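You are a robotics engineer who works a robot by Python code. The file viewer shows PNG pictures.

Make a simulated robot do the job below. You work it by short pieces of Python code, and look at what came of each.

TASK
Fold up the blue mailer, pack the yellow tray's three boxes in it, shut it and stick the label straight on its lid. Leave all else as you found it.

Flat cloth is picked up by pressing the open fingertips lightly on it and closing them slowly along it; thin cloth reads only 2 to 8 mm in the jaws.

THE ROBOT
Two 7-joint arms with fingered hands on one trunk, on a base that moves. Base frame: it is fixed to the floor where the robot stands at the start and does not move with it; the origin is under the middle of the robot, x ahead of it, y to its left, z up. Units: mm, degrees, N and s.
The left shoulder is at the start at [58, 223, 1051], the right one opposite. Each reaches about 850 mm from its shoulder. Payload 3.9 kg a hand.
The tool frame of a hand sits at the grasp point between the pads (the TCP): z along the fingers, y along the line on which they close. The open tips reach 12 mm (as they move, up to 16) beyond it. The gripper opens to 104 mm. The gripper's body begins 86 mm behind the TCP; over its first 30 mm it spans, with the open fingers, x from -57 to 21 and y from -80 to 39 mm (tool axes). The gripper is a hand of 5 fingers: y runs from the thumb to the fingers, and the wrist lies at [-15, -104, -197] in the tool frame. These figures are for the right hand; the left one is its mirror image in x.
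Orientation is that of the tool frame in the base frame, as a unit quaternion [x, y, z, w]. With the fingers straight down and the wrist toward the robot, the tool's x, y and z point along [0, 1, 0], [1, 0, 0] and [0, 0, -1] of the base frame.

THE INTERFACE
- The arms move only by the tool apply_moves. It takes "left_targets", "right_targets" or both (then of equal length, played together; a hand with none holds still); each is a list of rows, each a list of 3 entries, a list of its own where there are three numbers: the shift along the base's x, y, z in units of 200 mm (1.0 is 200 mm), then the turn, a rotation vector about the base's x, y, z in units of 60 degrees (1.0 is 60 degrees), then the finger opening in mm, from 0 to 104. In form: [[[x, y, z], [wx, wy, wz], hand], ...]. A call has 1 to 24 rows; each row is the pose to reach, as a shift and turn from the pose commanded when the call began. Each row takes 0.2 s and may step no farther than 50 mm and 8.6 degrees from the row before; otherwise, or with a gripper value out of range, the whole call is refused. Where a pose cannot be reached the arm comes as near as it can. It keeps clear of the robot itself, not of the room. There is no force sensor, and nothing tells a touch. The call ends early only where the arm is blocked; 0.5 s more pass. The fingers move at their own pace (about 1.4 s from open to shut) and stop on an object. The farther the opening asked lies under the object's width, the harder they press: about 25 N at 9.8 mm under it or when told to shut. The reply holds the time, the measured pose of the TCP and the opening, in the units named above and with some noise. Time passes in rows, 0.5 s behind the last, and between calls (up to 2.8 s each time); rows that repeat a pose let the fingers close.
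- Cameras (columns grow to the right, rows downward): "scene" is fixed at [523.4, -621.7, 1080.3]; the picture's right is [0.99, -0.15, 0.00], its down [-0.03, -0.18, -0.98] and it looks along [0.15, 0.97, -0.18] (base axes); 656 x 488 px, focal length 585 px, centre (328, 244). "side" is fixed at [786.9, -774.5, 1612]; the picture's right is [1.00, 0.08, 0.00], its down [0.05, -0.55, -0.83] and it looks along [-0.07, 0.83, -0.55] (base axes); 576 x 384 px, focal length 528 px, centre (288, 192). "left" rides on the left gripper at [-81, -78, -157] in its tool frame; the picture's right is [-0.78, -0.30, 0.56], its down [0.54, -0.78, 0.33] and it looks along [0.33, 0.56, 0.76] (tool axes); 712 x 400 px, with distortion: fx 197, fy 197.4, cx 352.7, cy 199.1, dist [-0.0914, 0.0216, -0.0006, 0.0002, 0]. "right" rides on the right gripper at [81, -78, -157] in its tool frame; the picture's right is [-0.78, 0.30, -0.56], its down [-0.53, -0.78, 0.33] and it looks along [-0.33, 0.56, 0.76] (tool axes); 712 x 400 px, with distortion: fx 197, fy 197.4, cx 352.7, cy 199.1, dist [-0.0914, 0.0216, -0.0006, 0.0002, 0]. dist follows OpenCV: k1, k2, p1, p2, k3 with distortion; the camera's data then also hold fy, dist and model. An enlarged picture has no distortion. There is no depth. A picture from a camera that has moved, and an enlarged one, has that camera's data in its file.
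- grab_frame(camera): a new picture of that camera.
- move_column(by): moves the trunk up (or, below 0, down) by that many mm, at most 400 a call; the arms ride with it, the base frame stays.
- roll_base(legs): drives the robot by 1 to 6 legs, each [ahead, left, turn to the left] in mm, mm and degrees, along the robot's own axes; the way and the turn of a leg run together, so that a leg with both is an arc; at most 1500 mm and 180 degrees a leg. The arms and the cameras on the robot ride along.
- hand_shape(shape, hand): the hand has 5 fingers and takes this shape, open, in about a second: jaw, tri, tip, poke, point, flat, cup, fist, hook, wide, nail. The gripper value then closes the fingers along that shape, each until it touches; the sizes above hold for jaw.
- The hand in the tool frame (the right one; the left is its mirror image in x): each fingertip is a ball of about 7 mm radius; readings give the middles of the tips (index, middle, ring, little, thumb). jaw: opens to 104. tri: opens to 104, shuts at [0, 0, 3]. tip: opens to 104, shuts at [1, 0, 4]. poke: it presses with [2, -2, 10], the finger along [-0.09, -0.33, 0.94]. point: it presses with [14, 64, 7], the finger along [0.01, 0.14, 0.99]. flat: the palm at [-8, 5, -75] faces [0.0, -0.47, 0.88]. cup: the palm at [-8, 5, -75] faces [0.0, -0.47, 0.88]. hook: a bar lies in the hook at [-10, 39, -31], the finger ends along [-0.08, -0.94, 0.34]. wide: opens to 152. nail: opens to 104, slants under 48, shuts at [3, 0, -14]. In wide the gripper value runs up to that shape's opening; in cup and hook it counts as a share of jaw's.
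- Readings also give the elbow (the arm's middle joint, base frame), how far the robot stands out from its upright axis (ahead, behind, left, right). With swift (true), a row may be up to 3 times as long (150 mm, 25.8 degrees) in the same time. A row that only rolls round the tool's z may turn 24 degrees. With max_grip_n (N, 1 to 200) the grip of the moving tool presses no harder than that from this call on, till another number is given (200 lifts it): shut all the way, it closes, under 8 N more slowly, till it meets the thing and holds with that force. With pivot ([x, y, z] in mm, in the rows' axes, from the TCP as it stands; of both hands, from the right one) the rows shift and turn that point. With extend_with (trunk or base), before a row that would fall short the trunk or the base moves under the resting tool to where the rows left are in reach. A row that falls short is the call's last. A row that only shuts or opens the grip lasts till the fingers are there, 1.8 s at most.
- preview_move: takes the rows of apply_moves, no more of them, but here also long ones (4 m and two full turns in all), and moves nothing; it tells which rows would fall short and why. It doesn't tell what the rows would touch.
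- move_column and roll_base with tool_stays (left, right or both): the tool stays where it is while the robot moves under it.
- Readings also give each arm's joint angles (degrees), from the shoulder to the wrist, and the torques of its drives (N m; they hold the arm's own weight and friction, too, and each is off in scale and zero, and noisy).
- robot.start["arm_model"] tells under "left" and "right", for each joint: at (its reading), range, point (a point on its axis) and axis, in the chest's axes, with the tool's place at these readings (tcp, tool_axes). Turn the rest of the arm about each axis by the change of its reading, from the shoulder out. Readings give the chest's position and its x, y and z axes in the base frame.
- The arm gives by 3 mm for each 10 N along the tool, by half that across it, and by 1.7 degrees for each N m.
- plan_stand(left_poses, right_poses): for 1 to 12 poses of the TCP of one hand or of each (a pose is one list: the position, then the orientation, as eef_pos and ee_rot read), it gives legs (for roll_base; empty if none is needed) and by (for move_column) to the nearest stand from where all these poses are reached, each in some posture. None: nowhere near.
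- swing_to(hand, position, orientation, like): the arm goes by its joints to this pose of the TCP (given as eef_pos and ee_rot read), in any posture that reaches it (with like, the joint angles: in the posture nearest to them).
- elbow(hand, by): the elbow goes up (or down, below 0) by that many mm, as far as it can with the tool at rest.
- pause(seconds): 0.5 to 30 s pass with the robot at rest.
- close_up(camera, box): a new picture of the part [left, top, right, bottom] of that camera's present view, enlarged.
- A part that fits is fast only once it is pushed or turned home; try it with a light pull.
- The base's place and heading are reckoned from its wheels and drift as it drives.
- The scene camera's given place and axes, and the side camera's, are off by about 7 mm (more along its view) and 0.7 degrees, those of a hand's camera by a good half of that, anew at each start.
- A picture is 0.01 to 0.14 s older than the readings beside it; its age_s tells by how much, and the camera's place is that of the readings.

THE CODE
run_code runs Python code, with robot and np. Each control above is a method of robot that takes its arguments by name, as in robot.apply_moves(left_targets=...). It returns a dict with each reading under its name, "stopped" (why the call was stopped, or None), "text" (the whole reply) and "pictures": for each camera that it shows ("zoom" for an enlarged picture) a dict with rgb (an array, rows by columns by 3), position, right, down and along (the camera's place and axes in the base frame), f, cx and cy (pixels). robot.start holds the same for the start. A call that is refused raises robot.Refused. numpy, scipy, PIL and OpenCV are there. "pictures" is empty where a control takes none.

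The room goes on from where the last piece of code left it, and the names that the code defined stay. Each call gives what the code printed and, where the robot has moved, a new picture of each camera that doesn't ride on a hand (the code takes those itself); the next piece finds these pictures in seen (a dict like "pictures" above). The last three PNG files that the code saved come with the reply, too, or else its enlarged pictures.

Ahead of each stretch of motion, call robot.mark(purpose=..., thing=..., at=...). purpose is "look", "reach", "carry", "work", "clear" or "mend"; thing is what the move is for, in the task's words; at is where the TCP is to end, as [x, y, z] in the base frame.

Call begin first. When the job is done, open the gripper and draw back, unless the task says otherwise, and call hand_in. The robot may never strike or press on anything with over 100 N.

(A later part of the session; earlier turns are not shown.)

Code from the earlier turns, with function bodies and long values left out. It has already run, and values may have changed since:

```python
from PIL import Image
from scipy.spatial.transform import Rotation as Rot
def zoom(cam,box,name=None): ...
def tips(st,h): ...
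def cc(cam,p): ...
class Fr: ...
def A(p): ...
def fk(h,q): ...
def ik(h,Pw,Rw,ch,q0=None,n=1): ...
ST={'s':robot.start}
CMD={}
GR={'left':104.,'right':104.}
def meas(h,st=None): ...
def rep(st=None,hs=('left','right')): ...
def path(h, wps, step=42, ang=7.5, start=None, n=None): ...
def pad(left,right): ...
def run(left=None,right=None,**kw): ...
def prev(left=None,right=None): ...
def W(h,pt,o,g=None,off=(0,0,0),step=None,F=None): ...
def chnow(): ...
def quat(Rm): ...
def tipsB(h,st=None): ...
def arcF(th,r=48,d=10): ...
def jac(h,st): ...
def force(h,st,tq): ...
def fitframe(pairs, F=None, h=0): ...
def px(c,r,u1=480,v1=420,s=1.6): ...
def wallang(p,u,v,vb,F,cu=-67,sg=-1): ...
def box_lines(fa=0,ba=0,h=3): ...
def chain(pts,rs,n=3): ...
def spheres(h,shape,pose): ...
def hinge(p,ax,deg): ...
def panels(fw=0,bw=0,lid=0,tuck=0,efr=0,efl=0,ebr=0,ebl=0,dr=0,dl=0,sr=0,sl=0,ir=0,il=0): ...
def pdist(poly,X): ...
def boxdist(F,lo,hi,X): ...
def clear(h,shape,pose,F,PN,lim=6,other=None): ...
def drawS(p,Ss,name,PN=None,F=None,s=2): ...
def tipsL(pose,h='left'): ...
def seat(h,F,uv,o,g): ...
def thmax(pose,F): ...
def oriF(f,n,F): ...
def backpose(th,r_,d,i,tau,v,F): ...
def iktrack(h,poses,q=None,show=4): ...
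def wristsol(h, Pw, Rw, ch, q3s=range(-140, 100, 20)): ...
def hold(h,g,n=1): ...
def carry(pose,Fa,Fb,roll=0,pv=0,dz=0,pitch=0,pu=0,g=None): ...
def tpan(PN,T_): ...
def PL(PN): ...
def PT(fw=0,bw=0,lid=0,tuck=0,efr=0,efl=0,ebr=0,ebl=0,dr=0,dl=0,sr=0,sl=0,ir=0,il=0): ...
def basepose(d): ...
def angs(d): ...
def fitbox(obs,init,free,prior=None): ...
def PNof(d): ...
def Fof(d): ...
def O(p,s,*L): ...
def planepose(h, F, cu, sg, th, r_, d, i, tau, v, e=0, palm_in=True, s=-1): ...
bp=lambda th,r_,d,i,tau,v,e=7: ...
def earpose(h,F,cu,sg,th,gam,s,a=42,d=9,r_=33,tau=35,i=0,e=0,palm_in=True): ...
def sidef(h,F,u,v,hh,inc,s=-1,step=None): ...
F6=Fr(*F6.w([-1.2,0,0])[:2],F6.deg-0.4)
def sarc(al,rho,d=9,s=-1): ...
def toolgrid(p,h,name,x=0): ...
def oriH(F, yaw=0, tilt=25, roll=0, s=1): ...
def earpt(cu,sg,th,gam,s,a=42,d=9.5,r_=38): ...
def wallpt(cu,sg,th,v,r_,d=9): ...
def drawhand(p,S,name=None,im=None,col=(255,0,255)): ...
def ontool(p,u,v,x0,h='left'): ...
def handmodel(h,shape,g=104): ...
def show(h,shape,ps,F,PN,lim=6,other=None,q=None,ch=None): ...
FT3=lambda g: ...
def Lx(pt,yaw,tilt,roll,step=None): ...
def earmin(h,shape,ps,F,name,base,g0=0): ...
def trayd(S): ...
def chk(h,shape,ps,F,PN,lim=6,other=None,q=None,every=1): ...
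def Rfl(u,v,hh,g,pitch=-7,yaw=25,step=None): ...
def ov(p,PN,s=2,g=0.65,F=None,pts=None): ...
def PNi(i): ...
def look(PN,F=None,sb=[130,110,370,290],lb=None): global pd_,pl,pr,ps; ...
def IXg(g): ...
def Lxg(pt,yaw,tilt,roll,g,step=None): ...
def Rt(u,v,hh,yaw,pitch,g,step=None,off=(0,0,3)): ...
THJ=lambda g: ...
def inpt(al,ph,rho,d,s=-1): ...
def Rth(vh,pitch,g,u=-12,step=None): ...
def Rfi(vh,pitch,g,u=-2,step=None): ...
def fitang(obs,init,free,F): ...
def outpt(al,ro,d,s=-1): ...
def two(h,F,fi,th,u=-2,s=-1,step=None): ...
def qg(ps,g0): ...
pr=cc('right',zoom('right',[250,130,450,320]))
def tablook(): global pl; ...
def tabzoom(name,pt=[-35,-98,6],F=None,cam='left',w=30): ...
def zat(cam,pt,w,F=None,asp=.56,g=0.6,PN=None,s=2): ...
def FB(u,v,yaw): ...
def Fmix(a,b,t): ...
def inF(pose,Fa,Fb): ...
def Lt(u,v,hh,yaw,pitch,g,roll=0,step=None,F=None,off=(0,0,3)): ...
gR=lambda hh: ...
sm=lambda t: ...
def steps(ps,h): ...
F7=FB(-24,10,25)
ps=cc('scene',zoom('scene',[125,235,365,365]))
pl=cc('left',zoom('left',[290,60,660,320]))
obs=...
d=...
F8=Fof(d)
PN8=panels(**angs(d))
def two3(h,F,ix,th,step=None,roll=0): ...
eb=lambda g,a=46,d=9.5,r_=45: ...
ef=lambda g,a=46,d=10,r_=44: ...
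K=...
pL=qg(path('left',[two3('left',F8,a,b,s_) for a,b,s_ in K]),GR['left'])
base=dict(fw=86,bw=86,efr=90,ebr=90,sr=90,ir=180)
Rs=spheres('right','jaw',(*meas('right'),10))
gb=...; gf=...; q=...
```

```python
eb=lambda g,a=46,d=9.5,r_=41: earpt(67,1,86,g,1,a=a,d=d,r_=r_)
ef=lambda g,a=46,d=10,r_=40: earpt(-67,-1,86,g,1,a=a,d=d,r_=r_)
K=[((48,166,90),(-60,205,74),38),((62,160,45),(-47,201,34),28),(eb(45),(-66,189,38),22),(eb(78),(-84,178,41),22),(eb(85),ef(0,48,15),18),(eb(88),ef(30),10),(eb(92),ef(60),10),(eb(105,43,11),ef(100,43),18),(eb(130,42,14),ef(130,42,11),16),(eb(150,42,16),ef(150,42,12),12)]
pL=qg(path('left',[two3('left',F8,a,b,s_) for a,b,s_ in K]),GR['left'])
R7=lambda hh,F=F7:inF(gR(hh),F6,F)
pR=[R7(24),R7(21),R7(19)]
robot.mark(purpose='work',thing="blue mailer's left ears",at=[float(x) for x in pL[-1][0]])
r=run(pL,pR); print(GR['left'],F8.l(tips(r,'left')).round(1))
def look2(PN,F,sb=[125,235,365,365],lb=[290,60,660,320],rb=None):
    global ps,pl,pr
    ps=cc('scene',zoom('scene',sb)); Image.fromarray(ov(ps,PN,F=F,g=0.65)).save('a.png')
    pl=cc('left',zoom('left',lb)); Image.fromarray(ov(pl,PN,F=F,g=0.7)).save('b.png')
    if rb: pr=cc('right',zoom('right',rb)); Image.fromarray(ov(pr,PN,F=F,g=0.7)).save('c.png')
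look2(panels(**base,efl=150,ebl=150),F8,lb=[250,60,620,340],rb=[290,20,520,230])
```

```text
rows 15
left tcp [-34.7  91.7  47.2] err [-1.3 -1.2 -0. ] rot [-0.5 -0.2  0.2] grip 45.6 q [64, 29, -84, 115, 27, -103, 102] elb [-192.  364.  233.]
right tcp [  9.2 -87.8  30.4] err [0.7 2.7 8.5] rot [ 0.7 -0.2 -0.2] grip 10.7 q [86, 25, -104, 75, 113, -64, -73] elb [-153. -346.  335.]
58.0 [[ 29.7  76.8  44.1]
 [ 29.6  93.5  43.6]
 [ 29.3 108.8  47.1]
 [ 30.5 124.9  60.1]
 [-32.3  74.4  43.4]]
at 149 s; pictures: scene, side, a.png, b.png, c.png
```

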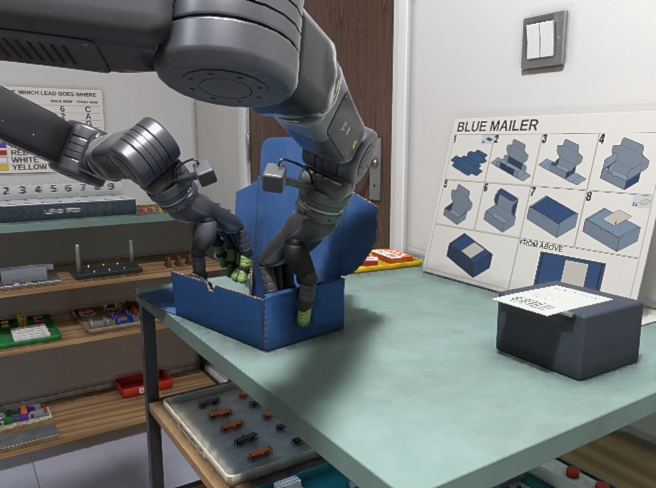

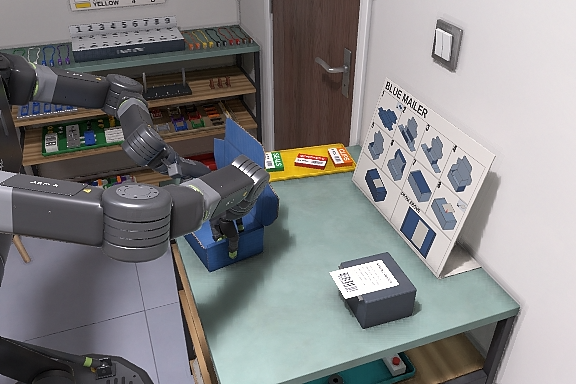

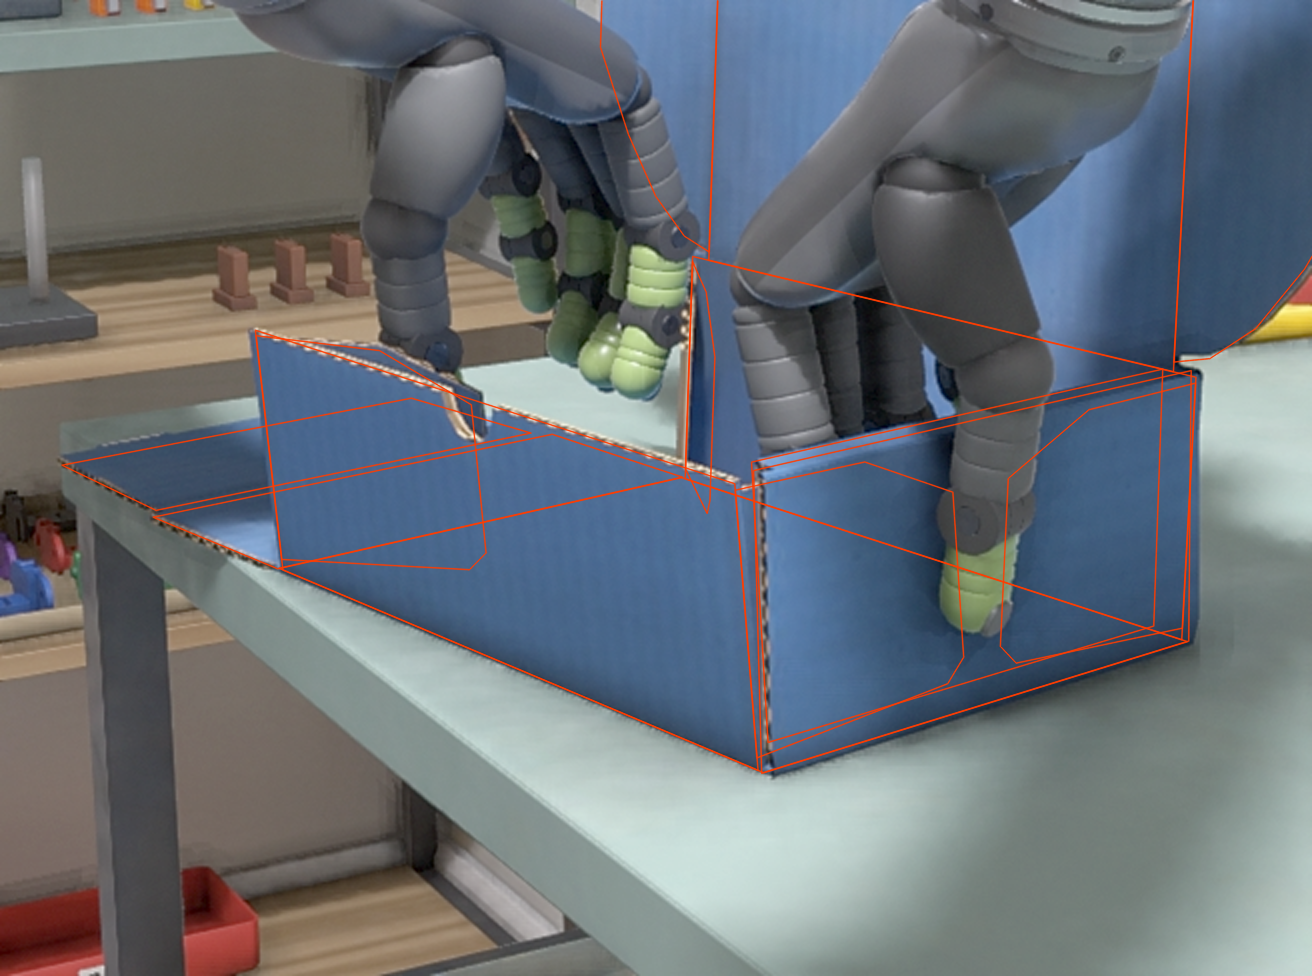

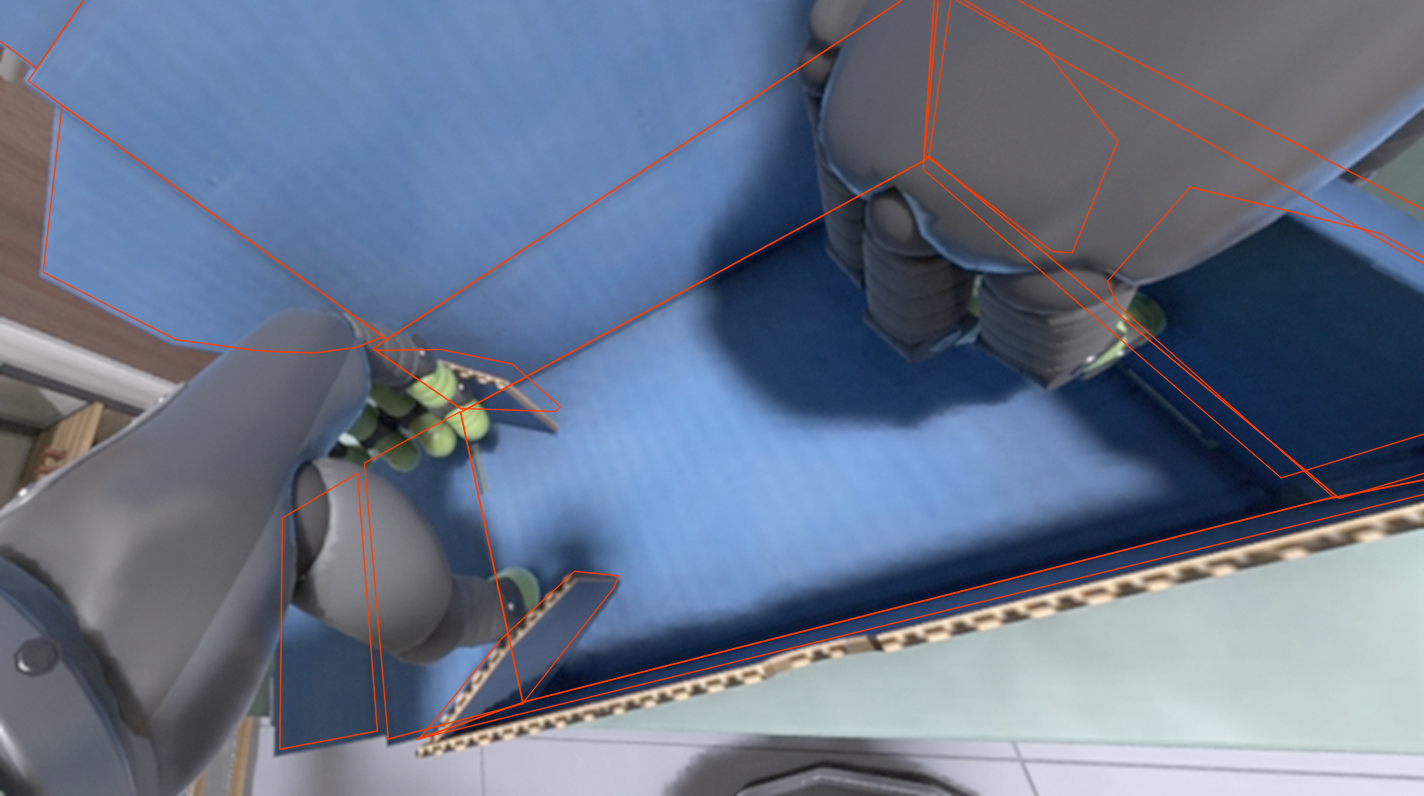

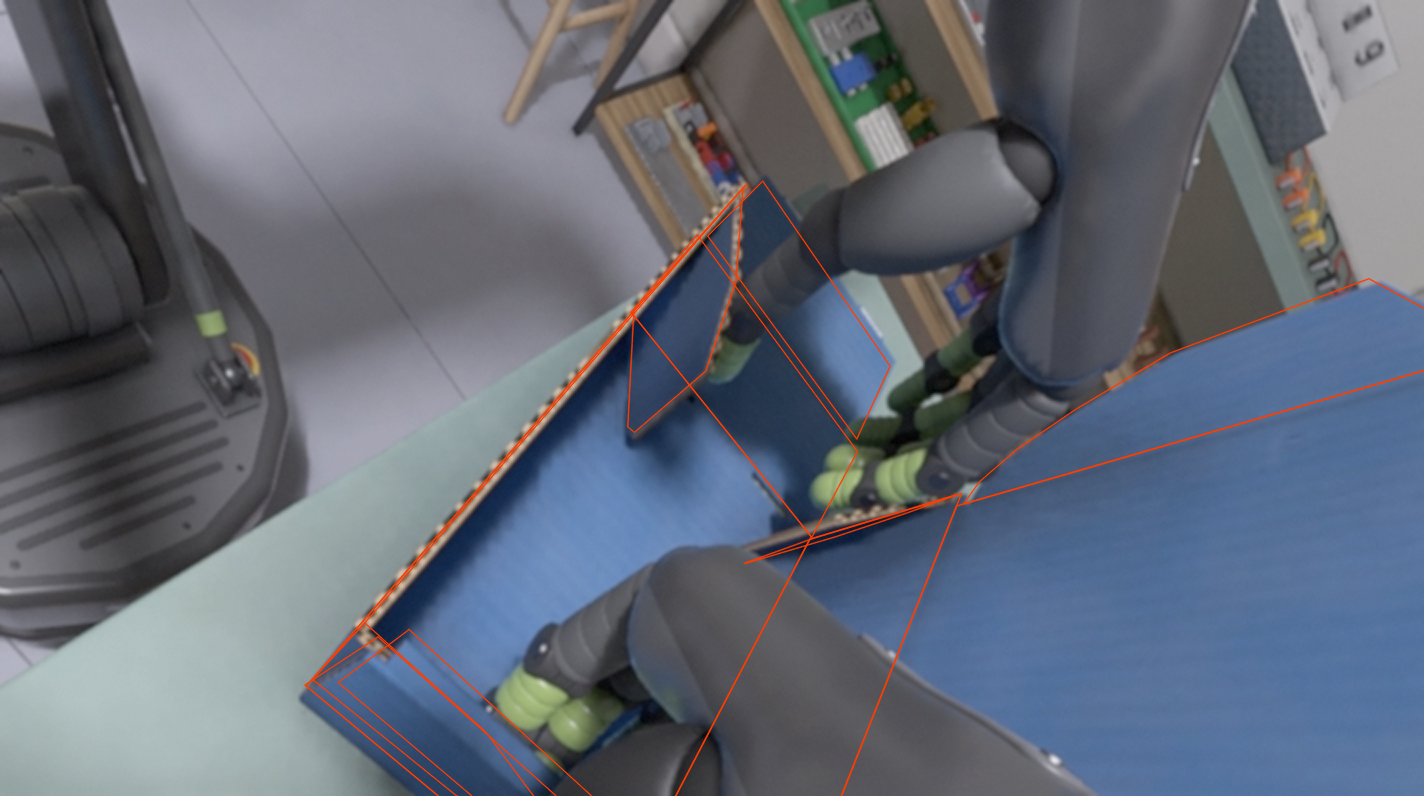

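```python
g=robot.grab_frame(camera='left'); print([k for k in g.keys()]); print(g['text'][:1500])
look2(panels(**base,efl=150,ebl=150),F8,lb=[250,60,620,340])
```

```text
['stopped', 'text', 'taken', 'pictures']
taken
at 149 s; pictures: a.png, b.png
```

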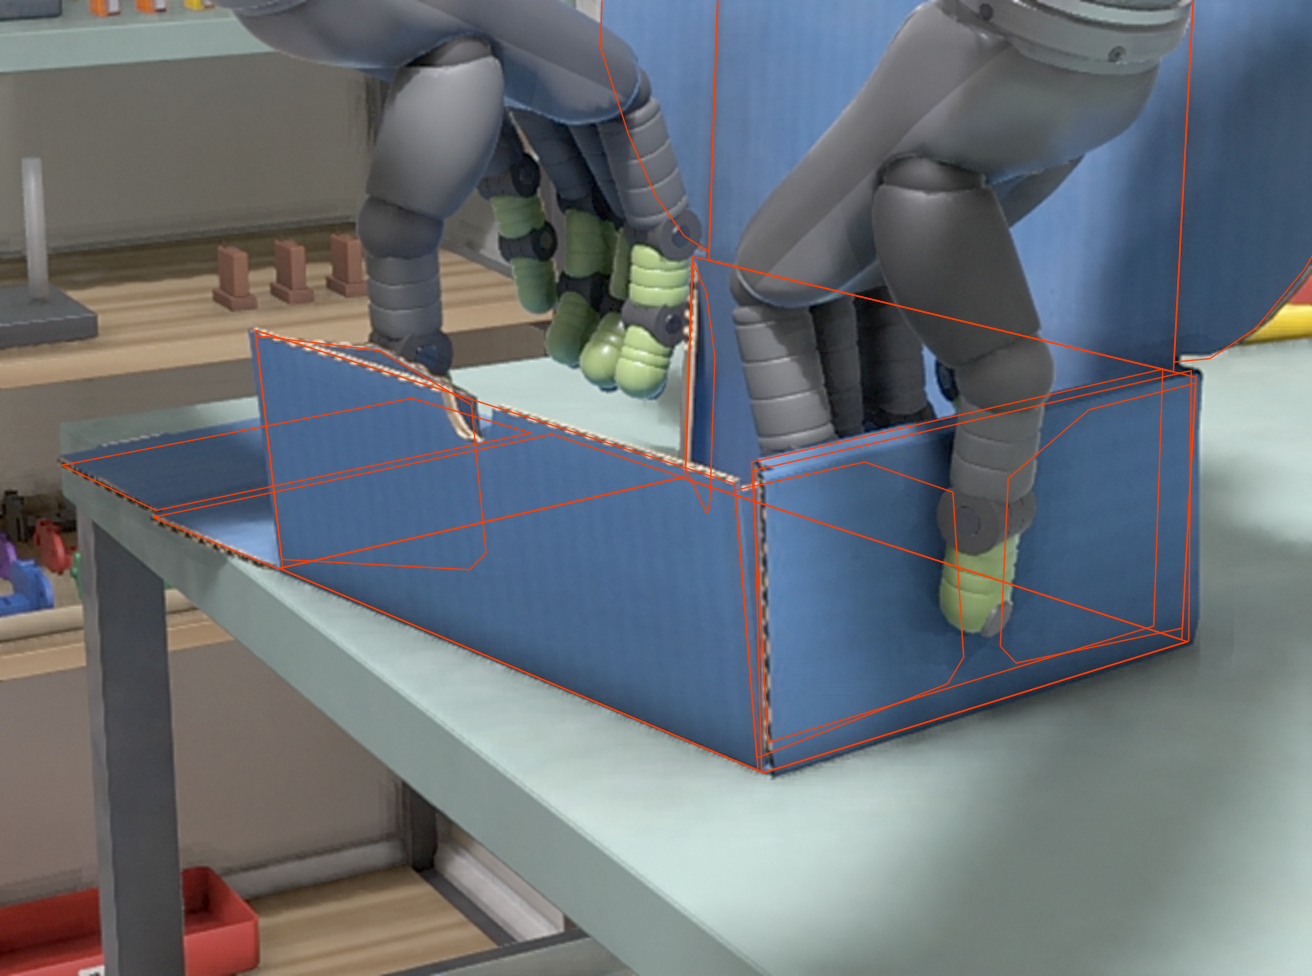

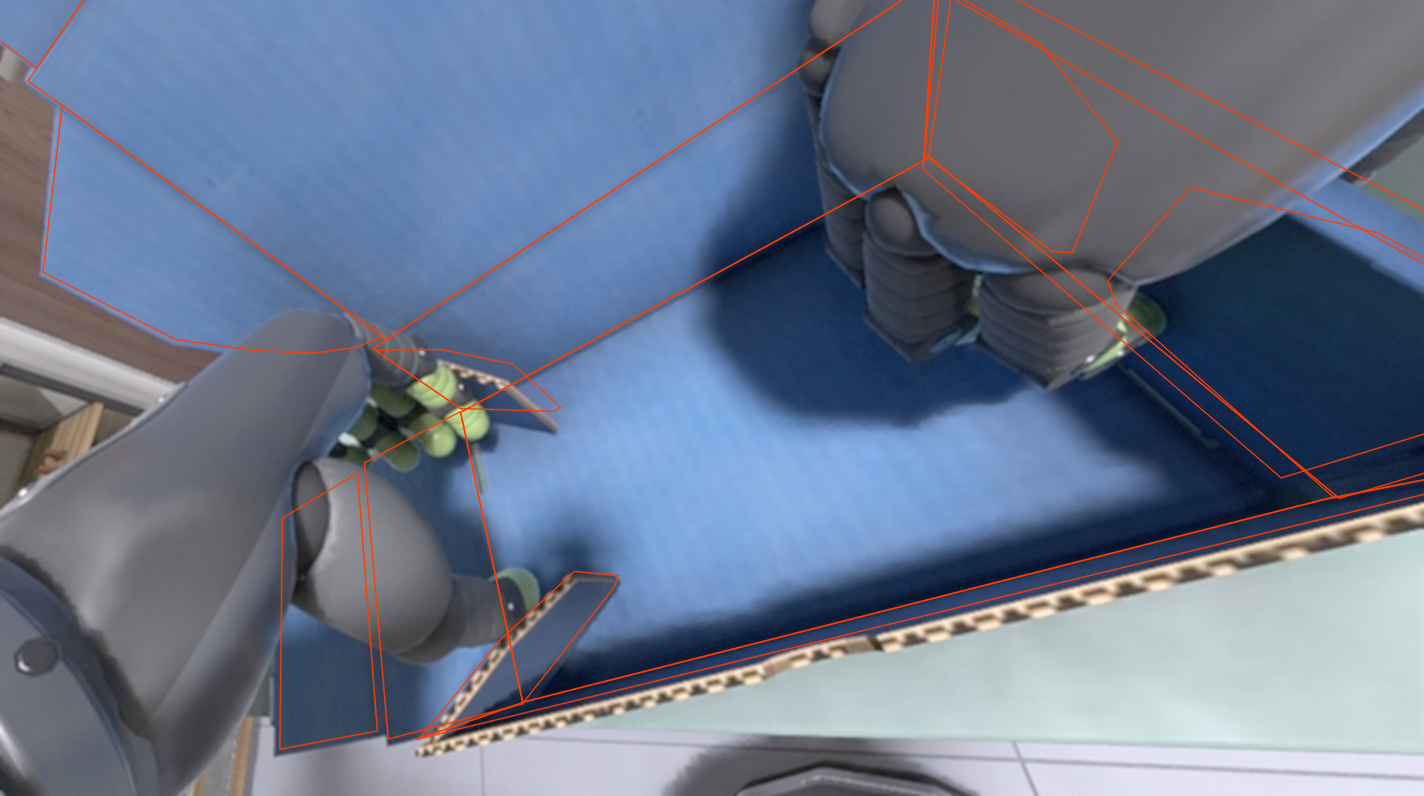

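```python
p0=CMD['left']; c0=F8.l(p0[0]); print(c0)
pL=[(F8.w(c0+[1.5,-3,0]),p0[1],64.),(F8.w(c0+[2.5,-6,0]),p0[1],70.),(F8.w(c0+[2.5,-6,0]),p0[1],70.)]
r=run(pL,None); print(GR['left'],F8.l(tips(r,'left')).round(1)); rep(hs=['right'])
look2(panels(**base,efl=158,ebl=158),F8,lb=[250,60,620,340],rb=[290,20,520,230])
```

```text
[-1.8 79.1 47.2]
rows 3
left tcp [-29.9  86.5  47.8] err [-0.5 -1.3  0.6] rot [-0.5 -0.2  0.2] grip 70.1 q [64, 28, -84, 114, 27, -102, 101] elb [-189.  358.  230.]
70.0 [[ 43.7  70.6  45.7]
 [ 41.3  88.2  45.5]
 [ 38.6 103.   48.7]
 [ 38.5 119.6  61. ]
 [-44.7  67.3  43. ]]
right tcp [  9.2 -87.9  30.4] err [0.7 2.6 8.5] rot [ 0.8 -0.1 -0.3] grip 10.7 q [86, 25, -104, 75, 113, -64, -73] elb [-153. -346.  335.]
at 150 s; pictures: scene, side, a.png, b.png, c.png
```

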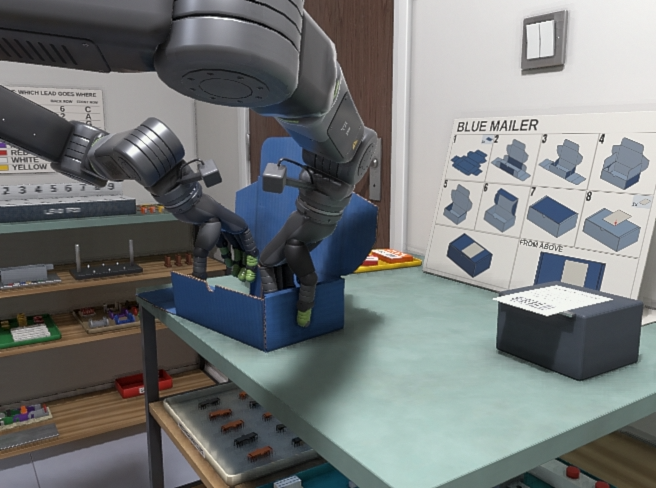

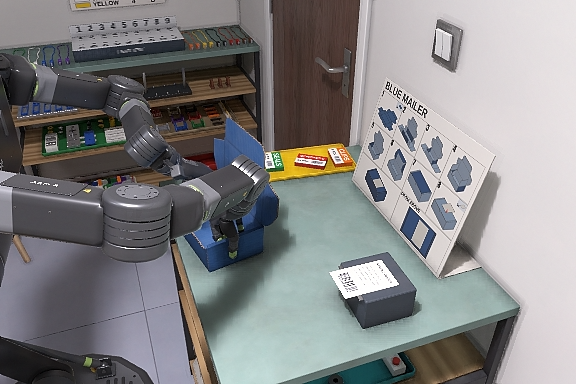

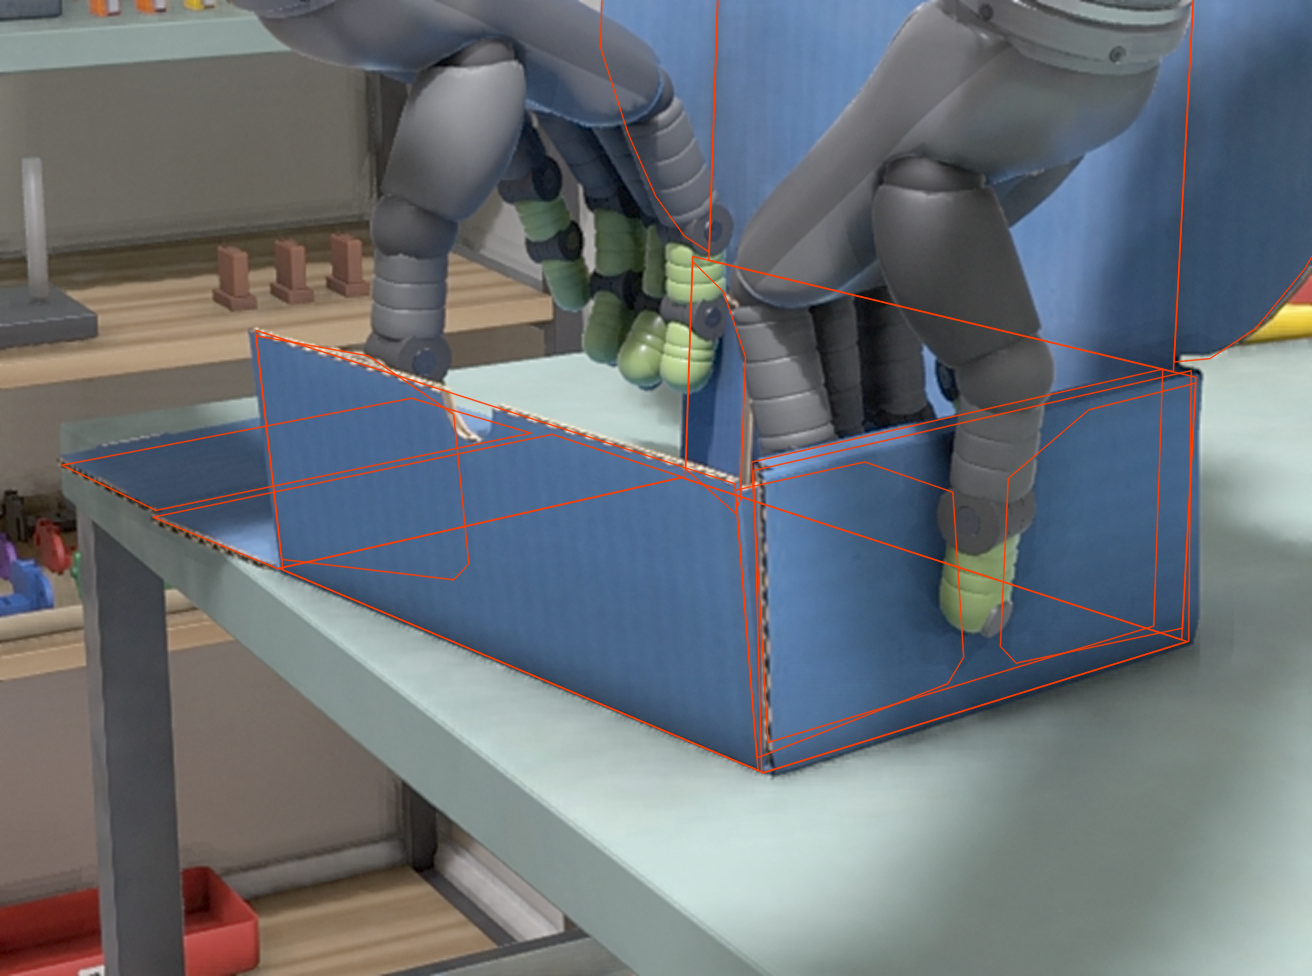

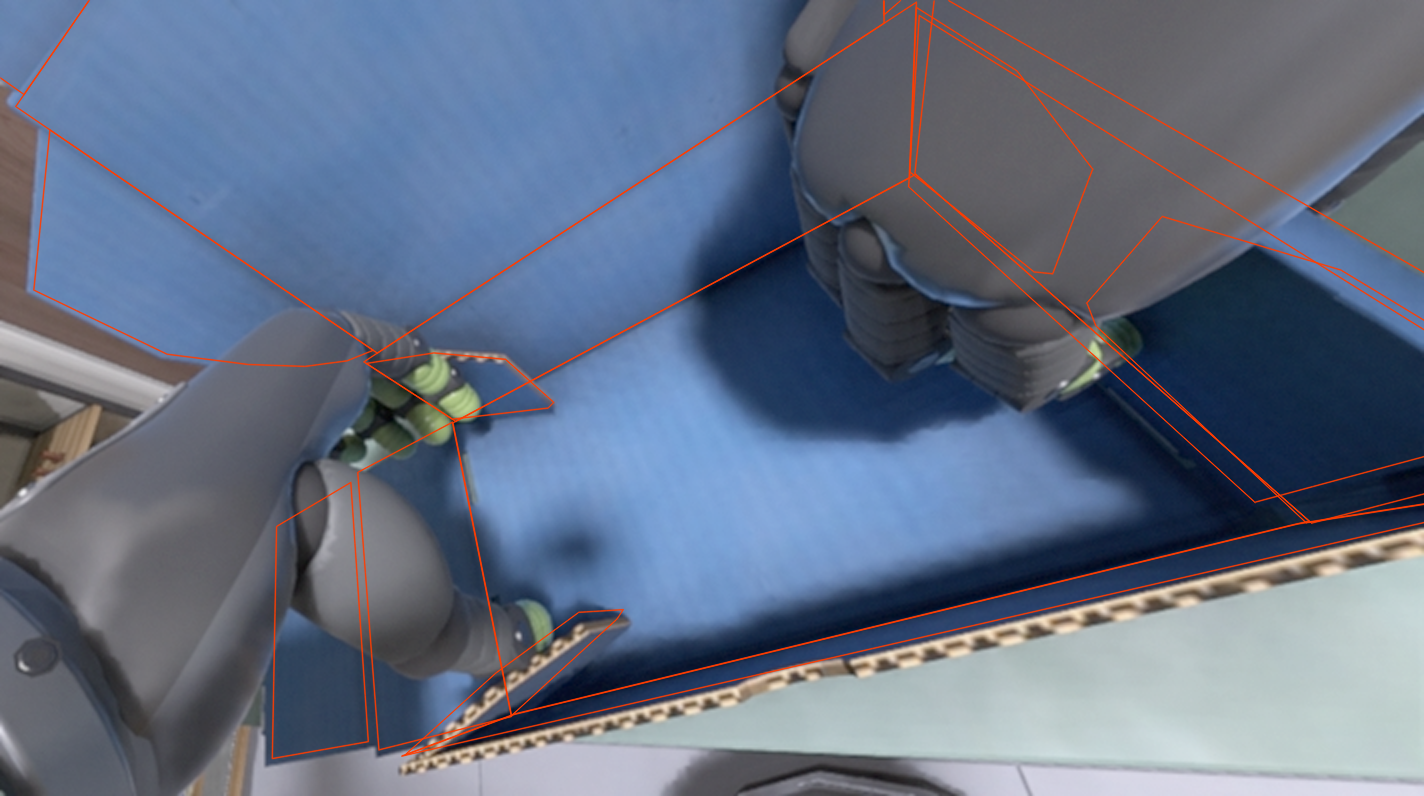

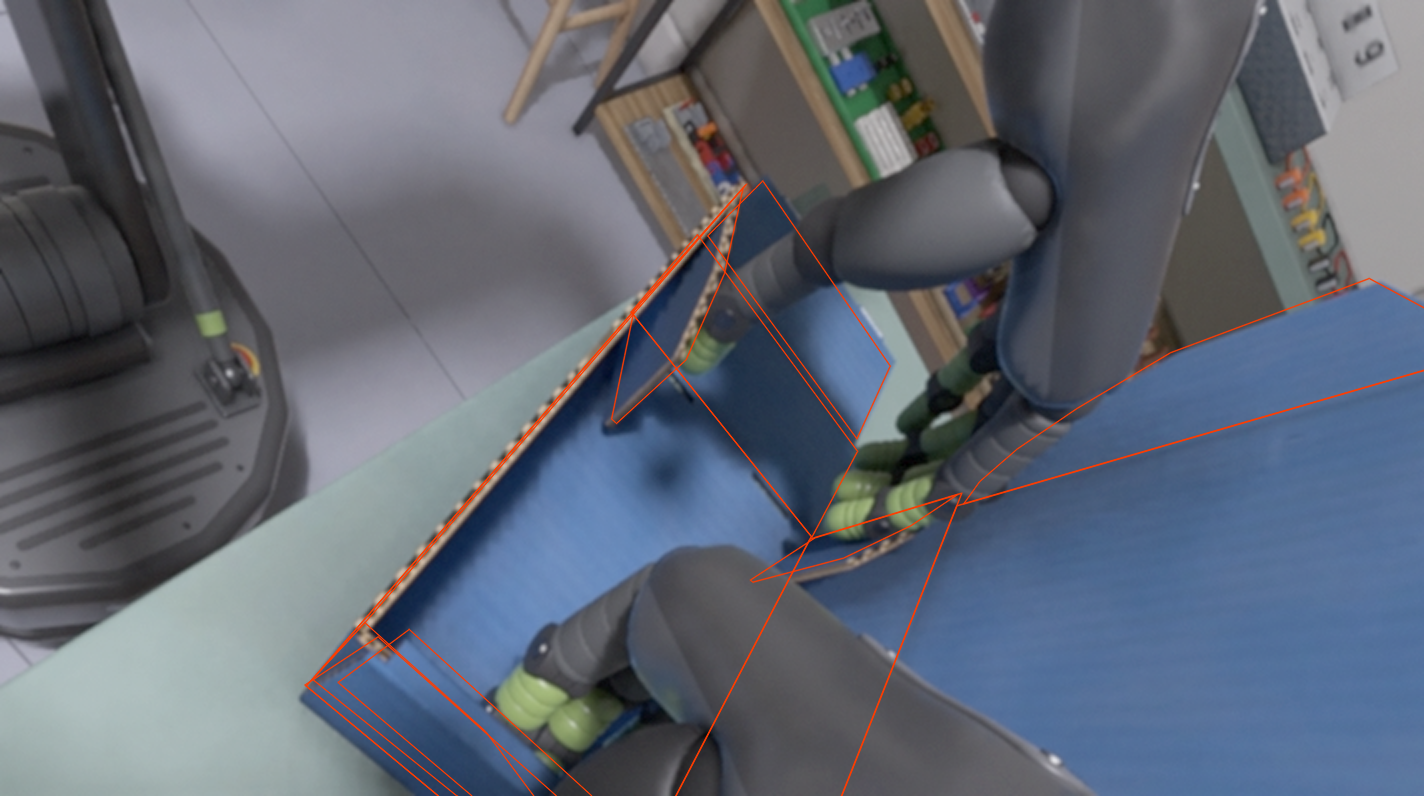

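```python
p0=CMD['left']; c0=F8.l(p0[0])
pA=[(F8.w(c0+[0,-4,0]),p0[1],79.),(F8.w(c0+[-0.5,-7,0]),p0[1],88.),(F8.w(c0+[-0.5,-7,0]),p0[1],88.)]
pA+=[(F8.w(c0+dd),p0[1],g) for dd,g in(([0,-3,0],72.),([0,6,0],57.),([0,22,0],44.),([0,44,2],44.))]
def turnF(F,pt,deg):
    c=F.w(pt); Rz=Rot.from_euler('z',deg,degrees=True).as_matrix(); o=c+Rz@(F.w([0,0,0])-c); return Fr(o[0],o[1],F.deg+deg)
F9=turnF(F8,(-13,-106,0),8)
def Lth(vh,pitch,g,u=-42,step=None,F=None,yaw=-90): return W('left',(u,vh[0],vh[1]),(yaw,pitch,0),g,THJ(g),F=F or F9,step=step)
wp=[Lt(-4,165,72,-8,0,48,F=F8,step=35),Lt(-25,235,92,-55,5,56,F=F9),Lth((292,50),25,62,yaw=-85),Lth((282,14),47,62)]
pB=path('left',wp,start=pA[-1],ang=8)
pL=qg(pA+pB,GR['left']); n0=len(pA)+1
pR=[R7(19)]*(n0-2)+[R7(24),R7(28.5)]+[R7(28.5,turnF(F7,(-13,-105.5,0),a)) for a in(1.5,4.5,7.5,9)]
F7b=turnF(F7,(-13,-105.5,0),9); pR+=[R7(28.5,F7b),R7(24,F7b),R7(19,F7b)]
PN9=panels(**base,efl=80,ebl=80)
chk('left','jaw',pL[len(pA):],F9,PN9,lim=12)
print(len(pL),steps(pL,'left')); prev(pL,pR)
ps_=Lth((237,-12),50,62); show('left','jaw',ps_,F9,PN9,25,q=np.array([-18,30,8,104,119,-64,-92.]))
```

```text
0  tcp [ 35. 141.  65.] idx [ 63. 130.  62.] thb [  5. 146.  63.] q [ 75.  45. -94. 125.  34. -90.  99.] 0.0 el [-217.  438.  298.] ['index-dustl:-10', 'middle-dustl:-9', 'ring-dustl:-4']
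1  tcp [ 33. 162.  76.] idx [ 62. 148.  72.] thb [  2. 172.  73.] q [ 71.  52. -88. 129.  34. -85.  88.] 0.0 el [-249.  467.  295.] ['index-dustl:-10', 'middle-dustl:-6', 'ring-dustl:11']
2  tcp [ 25. 179.  82.] idx [ 51. 161.  79.] thb [ -5. 192.  79.] q [ 65.  58. -81. 133.  33. -80.  78.] 0.0 el [-283.  489.  287.] ['index-dustl:0', 'middle-dustl:5']
3  tcp [ 12. 196.  87.] idx [ 37. 173.  84.] thb [-17. 213.  84.] q [ 57.  64. -73. 137.  34. -74.  69.] 0.0 el [-317.  508.  285.] []
4  tcp [ -2. 211.  91.] idx [ 20. 186.  89.] thb [-29. 232.  87.] q [ 49.  70. -65. 141.  35. -67.  60.] 0.0 el [-352.  523.  288.] []
5  tcp [-15. 224.  94.] idx [  4. 195.  93.] thb [-40. 249.  89.] q [ 39.  75. -57. 142.  39. -59.  51.] 0.0 el [-383.  534.  299.] []
6  tcp [-24. 234.  95.] idx [ -8. 202.  94.] thb [-45. 262.  90.] q [ 30.  80. -48. 143.  43. -51.  41.] 0.0 el [-406.  542.  314.] []
7  tcp [-29. 241.  94.] idx [-17. 208.  95.] thb [-46. 271.  87.] q [ 21.  86. -43. 141.  46. -37.  34.] 0.0 el [-426.  548.  341.] []
8  tcp [-32. 247.  89.] idx [-23. 211.  94.] thb [-47. 280.  79.] q [ 18.  91. -46. 139.  49. -22.  25.] 0.0 el [-437.  550.  368.] []
9  tcp [-35. 252.  83.] idx [-30. 216.  90.] thb [-46. 286.  70.] q [ 14.  94. -47. 135.  69. -10.  -0.] 0.0 el [-440.  550.  381.] []
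10  tcp [-37. 256.  75.] idx [-36. 220.  85.] thb [-44. 289.  60.] q [ 50.  93. -85. 131. 129. -10. -67.] 0.0 el [-449.  550.  370.] []
11  tcp [-39. 258.  68.] idx [-42. 221.  81.] thb [-42. 292.  50.] q [  57.   92.  -94.  126.  160.  -18. -104.] 0.1 el [-445.  550.  364.] []
12  tcp [-40. 258.  61.] idx [-44. 223.  79.] thb [-42. 290.  38.] q [ 111.   96. -147.  124.  164.  -25. -111.] 18.3 el [-470.  549.  346.] []
13  tcp [-41. 258.  53.] idx [-46. 226.  75.] thb [-42. 287.  26.] q [ 112.  102. -147.  123.  164.  -32. -114.] 46.3 el [-498.  545.  335.] []
14  tcp [-42. 257.  44.] idx [-48. 228.  70.] thb [-42. 282.  14.] q [ 113.  106. -147.  122.  164.  -38. -116.] 75.1 el [-522.  540.  324.] []
22 (np.float64(32.137806161539885), np.float64(7.475223240431968))
rows 22 left hand would fall short: row 20, 21, 22 (row 20: joint 5 at its end (1 is at the shoulder); short by 6.0 mm and 6.0 degrees; another posture of the arm reaches the last pose; with extend_with the robot looks for a place from which the rows are in reach)
left fingertips at the last pose, as now bent (base frame): [[336.0, 319.0, 892.0], [348.0, 332.0, 891.0], [357.0, 345.0, 894.0], [364.0, 362.0, 904.0], [298.0, 368.0, 829.0]]
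right fingertips at the last pose, as now bent (base frame): [[579.0, 102.0, 837.0], [590.0, 114.0, 839.0], [600.0, 128.0, 842.0], [605.0, 143.0, 851.0], [597.0, 94.0, 842.0]]
tcp [-42. 213.  19.] idx [-48. 186.  46.] thb [-42. 237. -12.] q [-16.  23.  14. 105. 112. -72. -88.] 0.0 el [-526.  356.   79.] ['thumb-inl:-6']
at 150 s; pictures: scene, side
```

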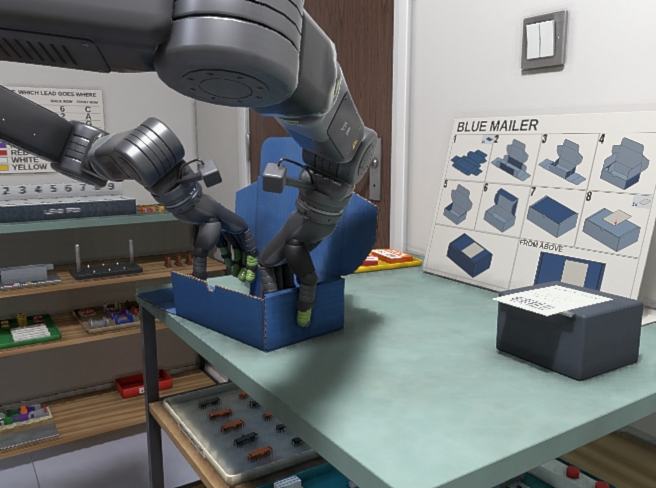

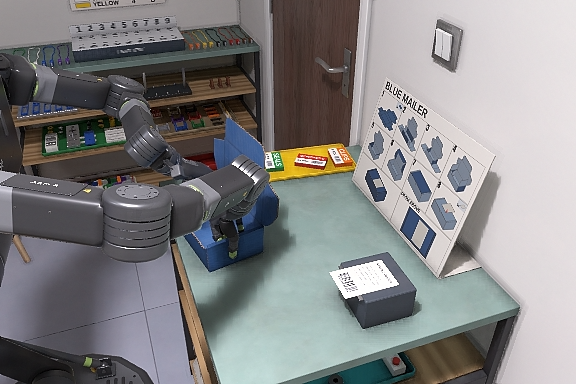

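```python
wp=[Lt(-4,165,72,-8,0,48,F=F8,step=35),Lt(-45,225,105,-38,4,62,F=F8)]
pB=path('left',wp,start=pA[-1],ang=8)
pL=qg(pA+pB,GR['left']); n=len(pL)
turn=[R7(28.5,turnF(F7,(-13,-105.5,0),a)) for a in(2,5.5,9)]
pR=[R7(19)]*(n-5)+[R7(24),R7(28.5)]+turn+[R7(23,F7b),R7(19,F7b)]
for i in range(len(pA),n):
    Fi=turnF(F8,(-13,-106,0),[0,2,5.5,9][int(np.clip(i-(n-4),0,3))]); print(i,clear('left','jaw',pL[i],Fi,PN9,12))
qs=iktrack('left',pL,show=20); prev(pL,pR)
tgt=Lth((286,22),47,62)
qe,e,el=ik('left',tgt[0],tgt[1],chnow(),np.array([-16,23,14,105,112,-72,-88.])); print(qe.round(0),e,el)
def jpath(h,qa,qb,g,n=10):
    p,Rc=chnow(); out=[]
    for t in np.linspace(0,1,n+1):
        x,Rm,_=fk(h,qa+(qb-qa)*t); out.append((p+Rc@x,Rc@Rm,g))
    return out
for qa in (qs,np.array([45,55,-60,138,20,-80,65.])):
    qa=ik('left',pL[-1][0],pL[-1][1],chnow(),qa)[0] if qa is qs else qa
    print(qa.round(0))
    for p_ in jpath('left',qa,qe,62): print(F9.l(p_[0]).round(0),clear('left','jaw',p_,F9,PN9,25))
```

```text
7 []
8 []
9 []
10 []
11 []
12 []
   0 [  81.   27. -103.  113.   39.  -94.  115.] 0.0 [-157.  350.  311.]
   12 [ 44.  76. -57. 141.  44. -59.  48.] 0.0 [-380.  536.  308.]
rows 15 every row is in reach
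left fingertips at the last pose, as now bent (base frame): [[413.0, 347.0, 926.0], [413.0, 364.0, 926.0], [413.0, 380.0, 930.0], [415.0, 396.0, 943.0], [326.0, 356.0, 922.0]]
right fingertips at the last pose, as now bent (base frame): [[579.0, 102.0, 837.0], [590.0, 114.0, 839.0], [600.0, 128.0, 842.0], [605.0, 143.0, 851.0], [597.0, 94.0, 842.0]]
[-20.  27.  22. 109. 115. -76. -82.] 0.0046503303549156735 [-541.4  379.    94.8]
[ 44.  76. -57. 141.  44. -59.  48.]
[  1. 226. 108.] []
[ -6. 214.  97.] []
[-15. 203.  89.] []
[-24. 193.  83.] []
[-32. 186.  78.] []
[-39. 183.  74.] ['index-efl:25']
[-43. 184.  71.] []
[-45. 191.  68.] []
[-45. 206.  64.] []
[-43. 228.  59.] ['thumb-inl:23']
[-42. 261.  52.] []
[ 45.  55. -60. 138.  20. -80.  65.]
[ 26. 154. 111.] ['index-lid:22', 'index-dustl:7', 'middle-dustl:-2', 'ring-dustl:-10', 'little-dustl:7']
[ 10. 155.  88.] ['index-ebl:16', 'index-dustl:23', 'middle-dustl:12', 'ring-dustl:2', 'little-dustl:6']
[ -7. 157.  71.] ['index-efl:17', 'index-ebl:3', 'middle-ebl:11', 'ring-ebl:22', 'ring-dustl:16', 'little-dustl:18']
[-24. 158.  58.] ['index-efl:-5', 'index-ebl:8', 'middle-efl:10', 'middle-ebl:1', 'ring-ebl:8']
[-40. 161.  49.] ['index-efl:-9', 'middle-efl:-5', 'middle-ebl:11', 'ring-efl:8', 'ring-ebl:1', 'little-ebl:16']
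[-52. 165.  44.] ['index-front:19', 'index-efl:-3', 'middle-efl:-2', 'ring-efl:-0', 'ring-ebl:12', 'little-efl:15', 'little-ebl:14']
[-60. 172.  43.] ['index-front:16', 'index-efl:9', 'middle-efl:7', 'ring-efl:6', 'little-efl:15', 'little-ebl:22', 'thumb-inl:25']
[-62. 183.  44.] ['index-efl:24', 'middle-efl:21', 'ring-efl:18', 'thumb-inl:19']
[-60. 200.  46.] ['thumb-inl:15']
[-52. 225.  48.] ['thumb-inl:13']
[-42. 261.  52.] []
at 150 s; pictures: scene, side
```

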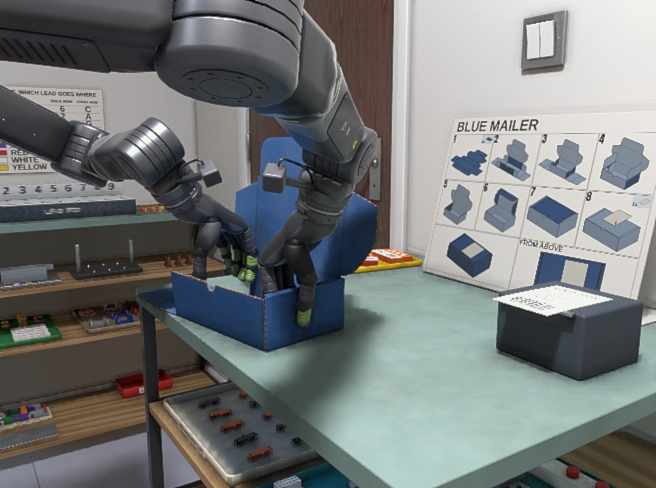

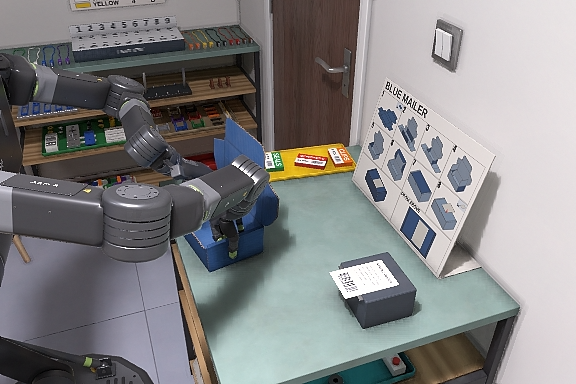

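```python
robot.mark(purpose='work',thing="blue mailer's left ears",at=[float(x) for x in pL[-1][0]])
r=run(pL,pR)
look2(PN9,F9,sb=[100,235,350,365],lb=[290,60,660,320])
```

```text
rows 15
left tcp [-116.7  221.2  107.7] err [-0.7  0.3 -0.3] rot [-0.3  0.2  0.1] grip 59.8 q [66, 78, -81, 140, 42, -56, 54] elb [-369.  537.  336.]
right tcp [  9.1 -88.1  30.2] err [0.7 2.4 8.3] rot [ 0.5 -0.2 -0.3] grip 11.8 q [86, 23, -104, 72, 114, -68, -82] elb [-151. -335.  334.]
at 154 s; pictures: scene, side, a.png, b.png
```

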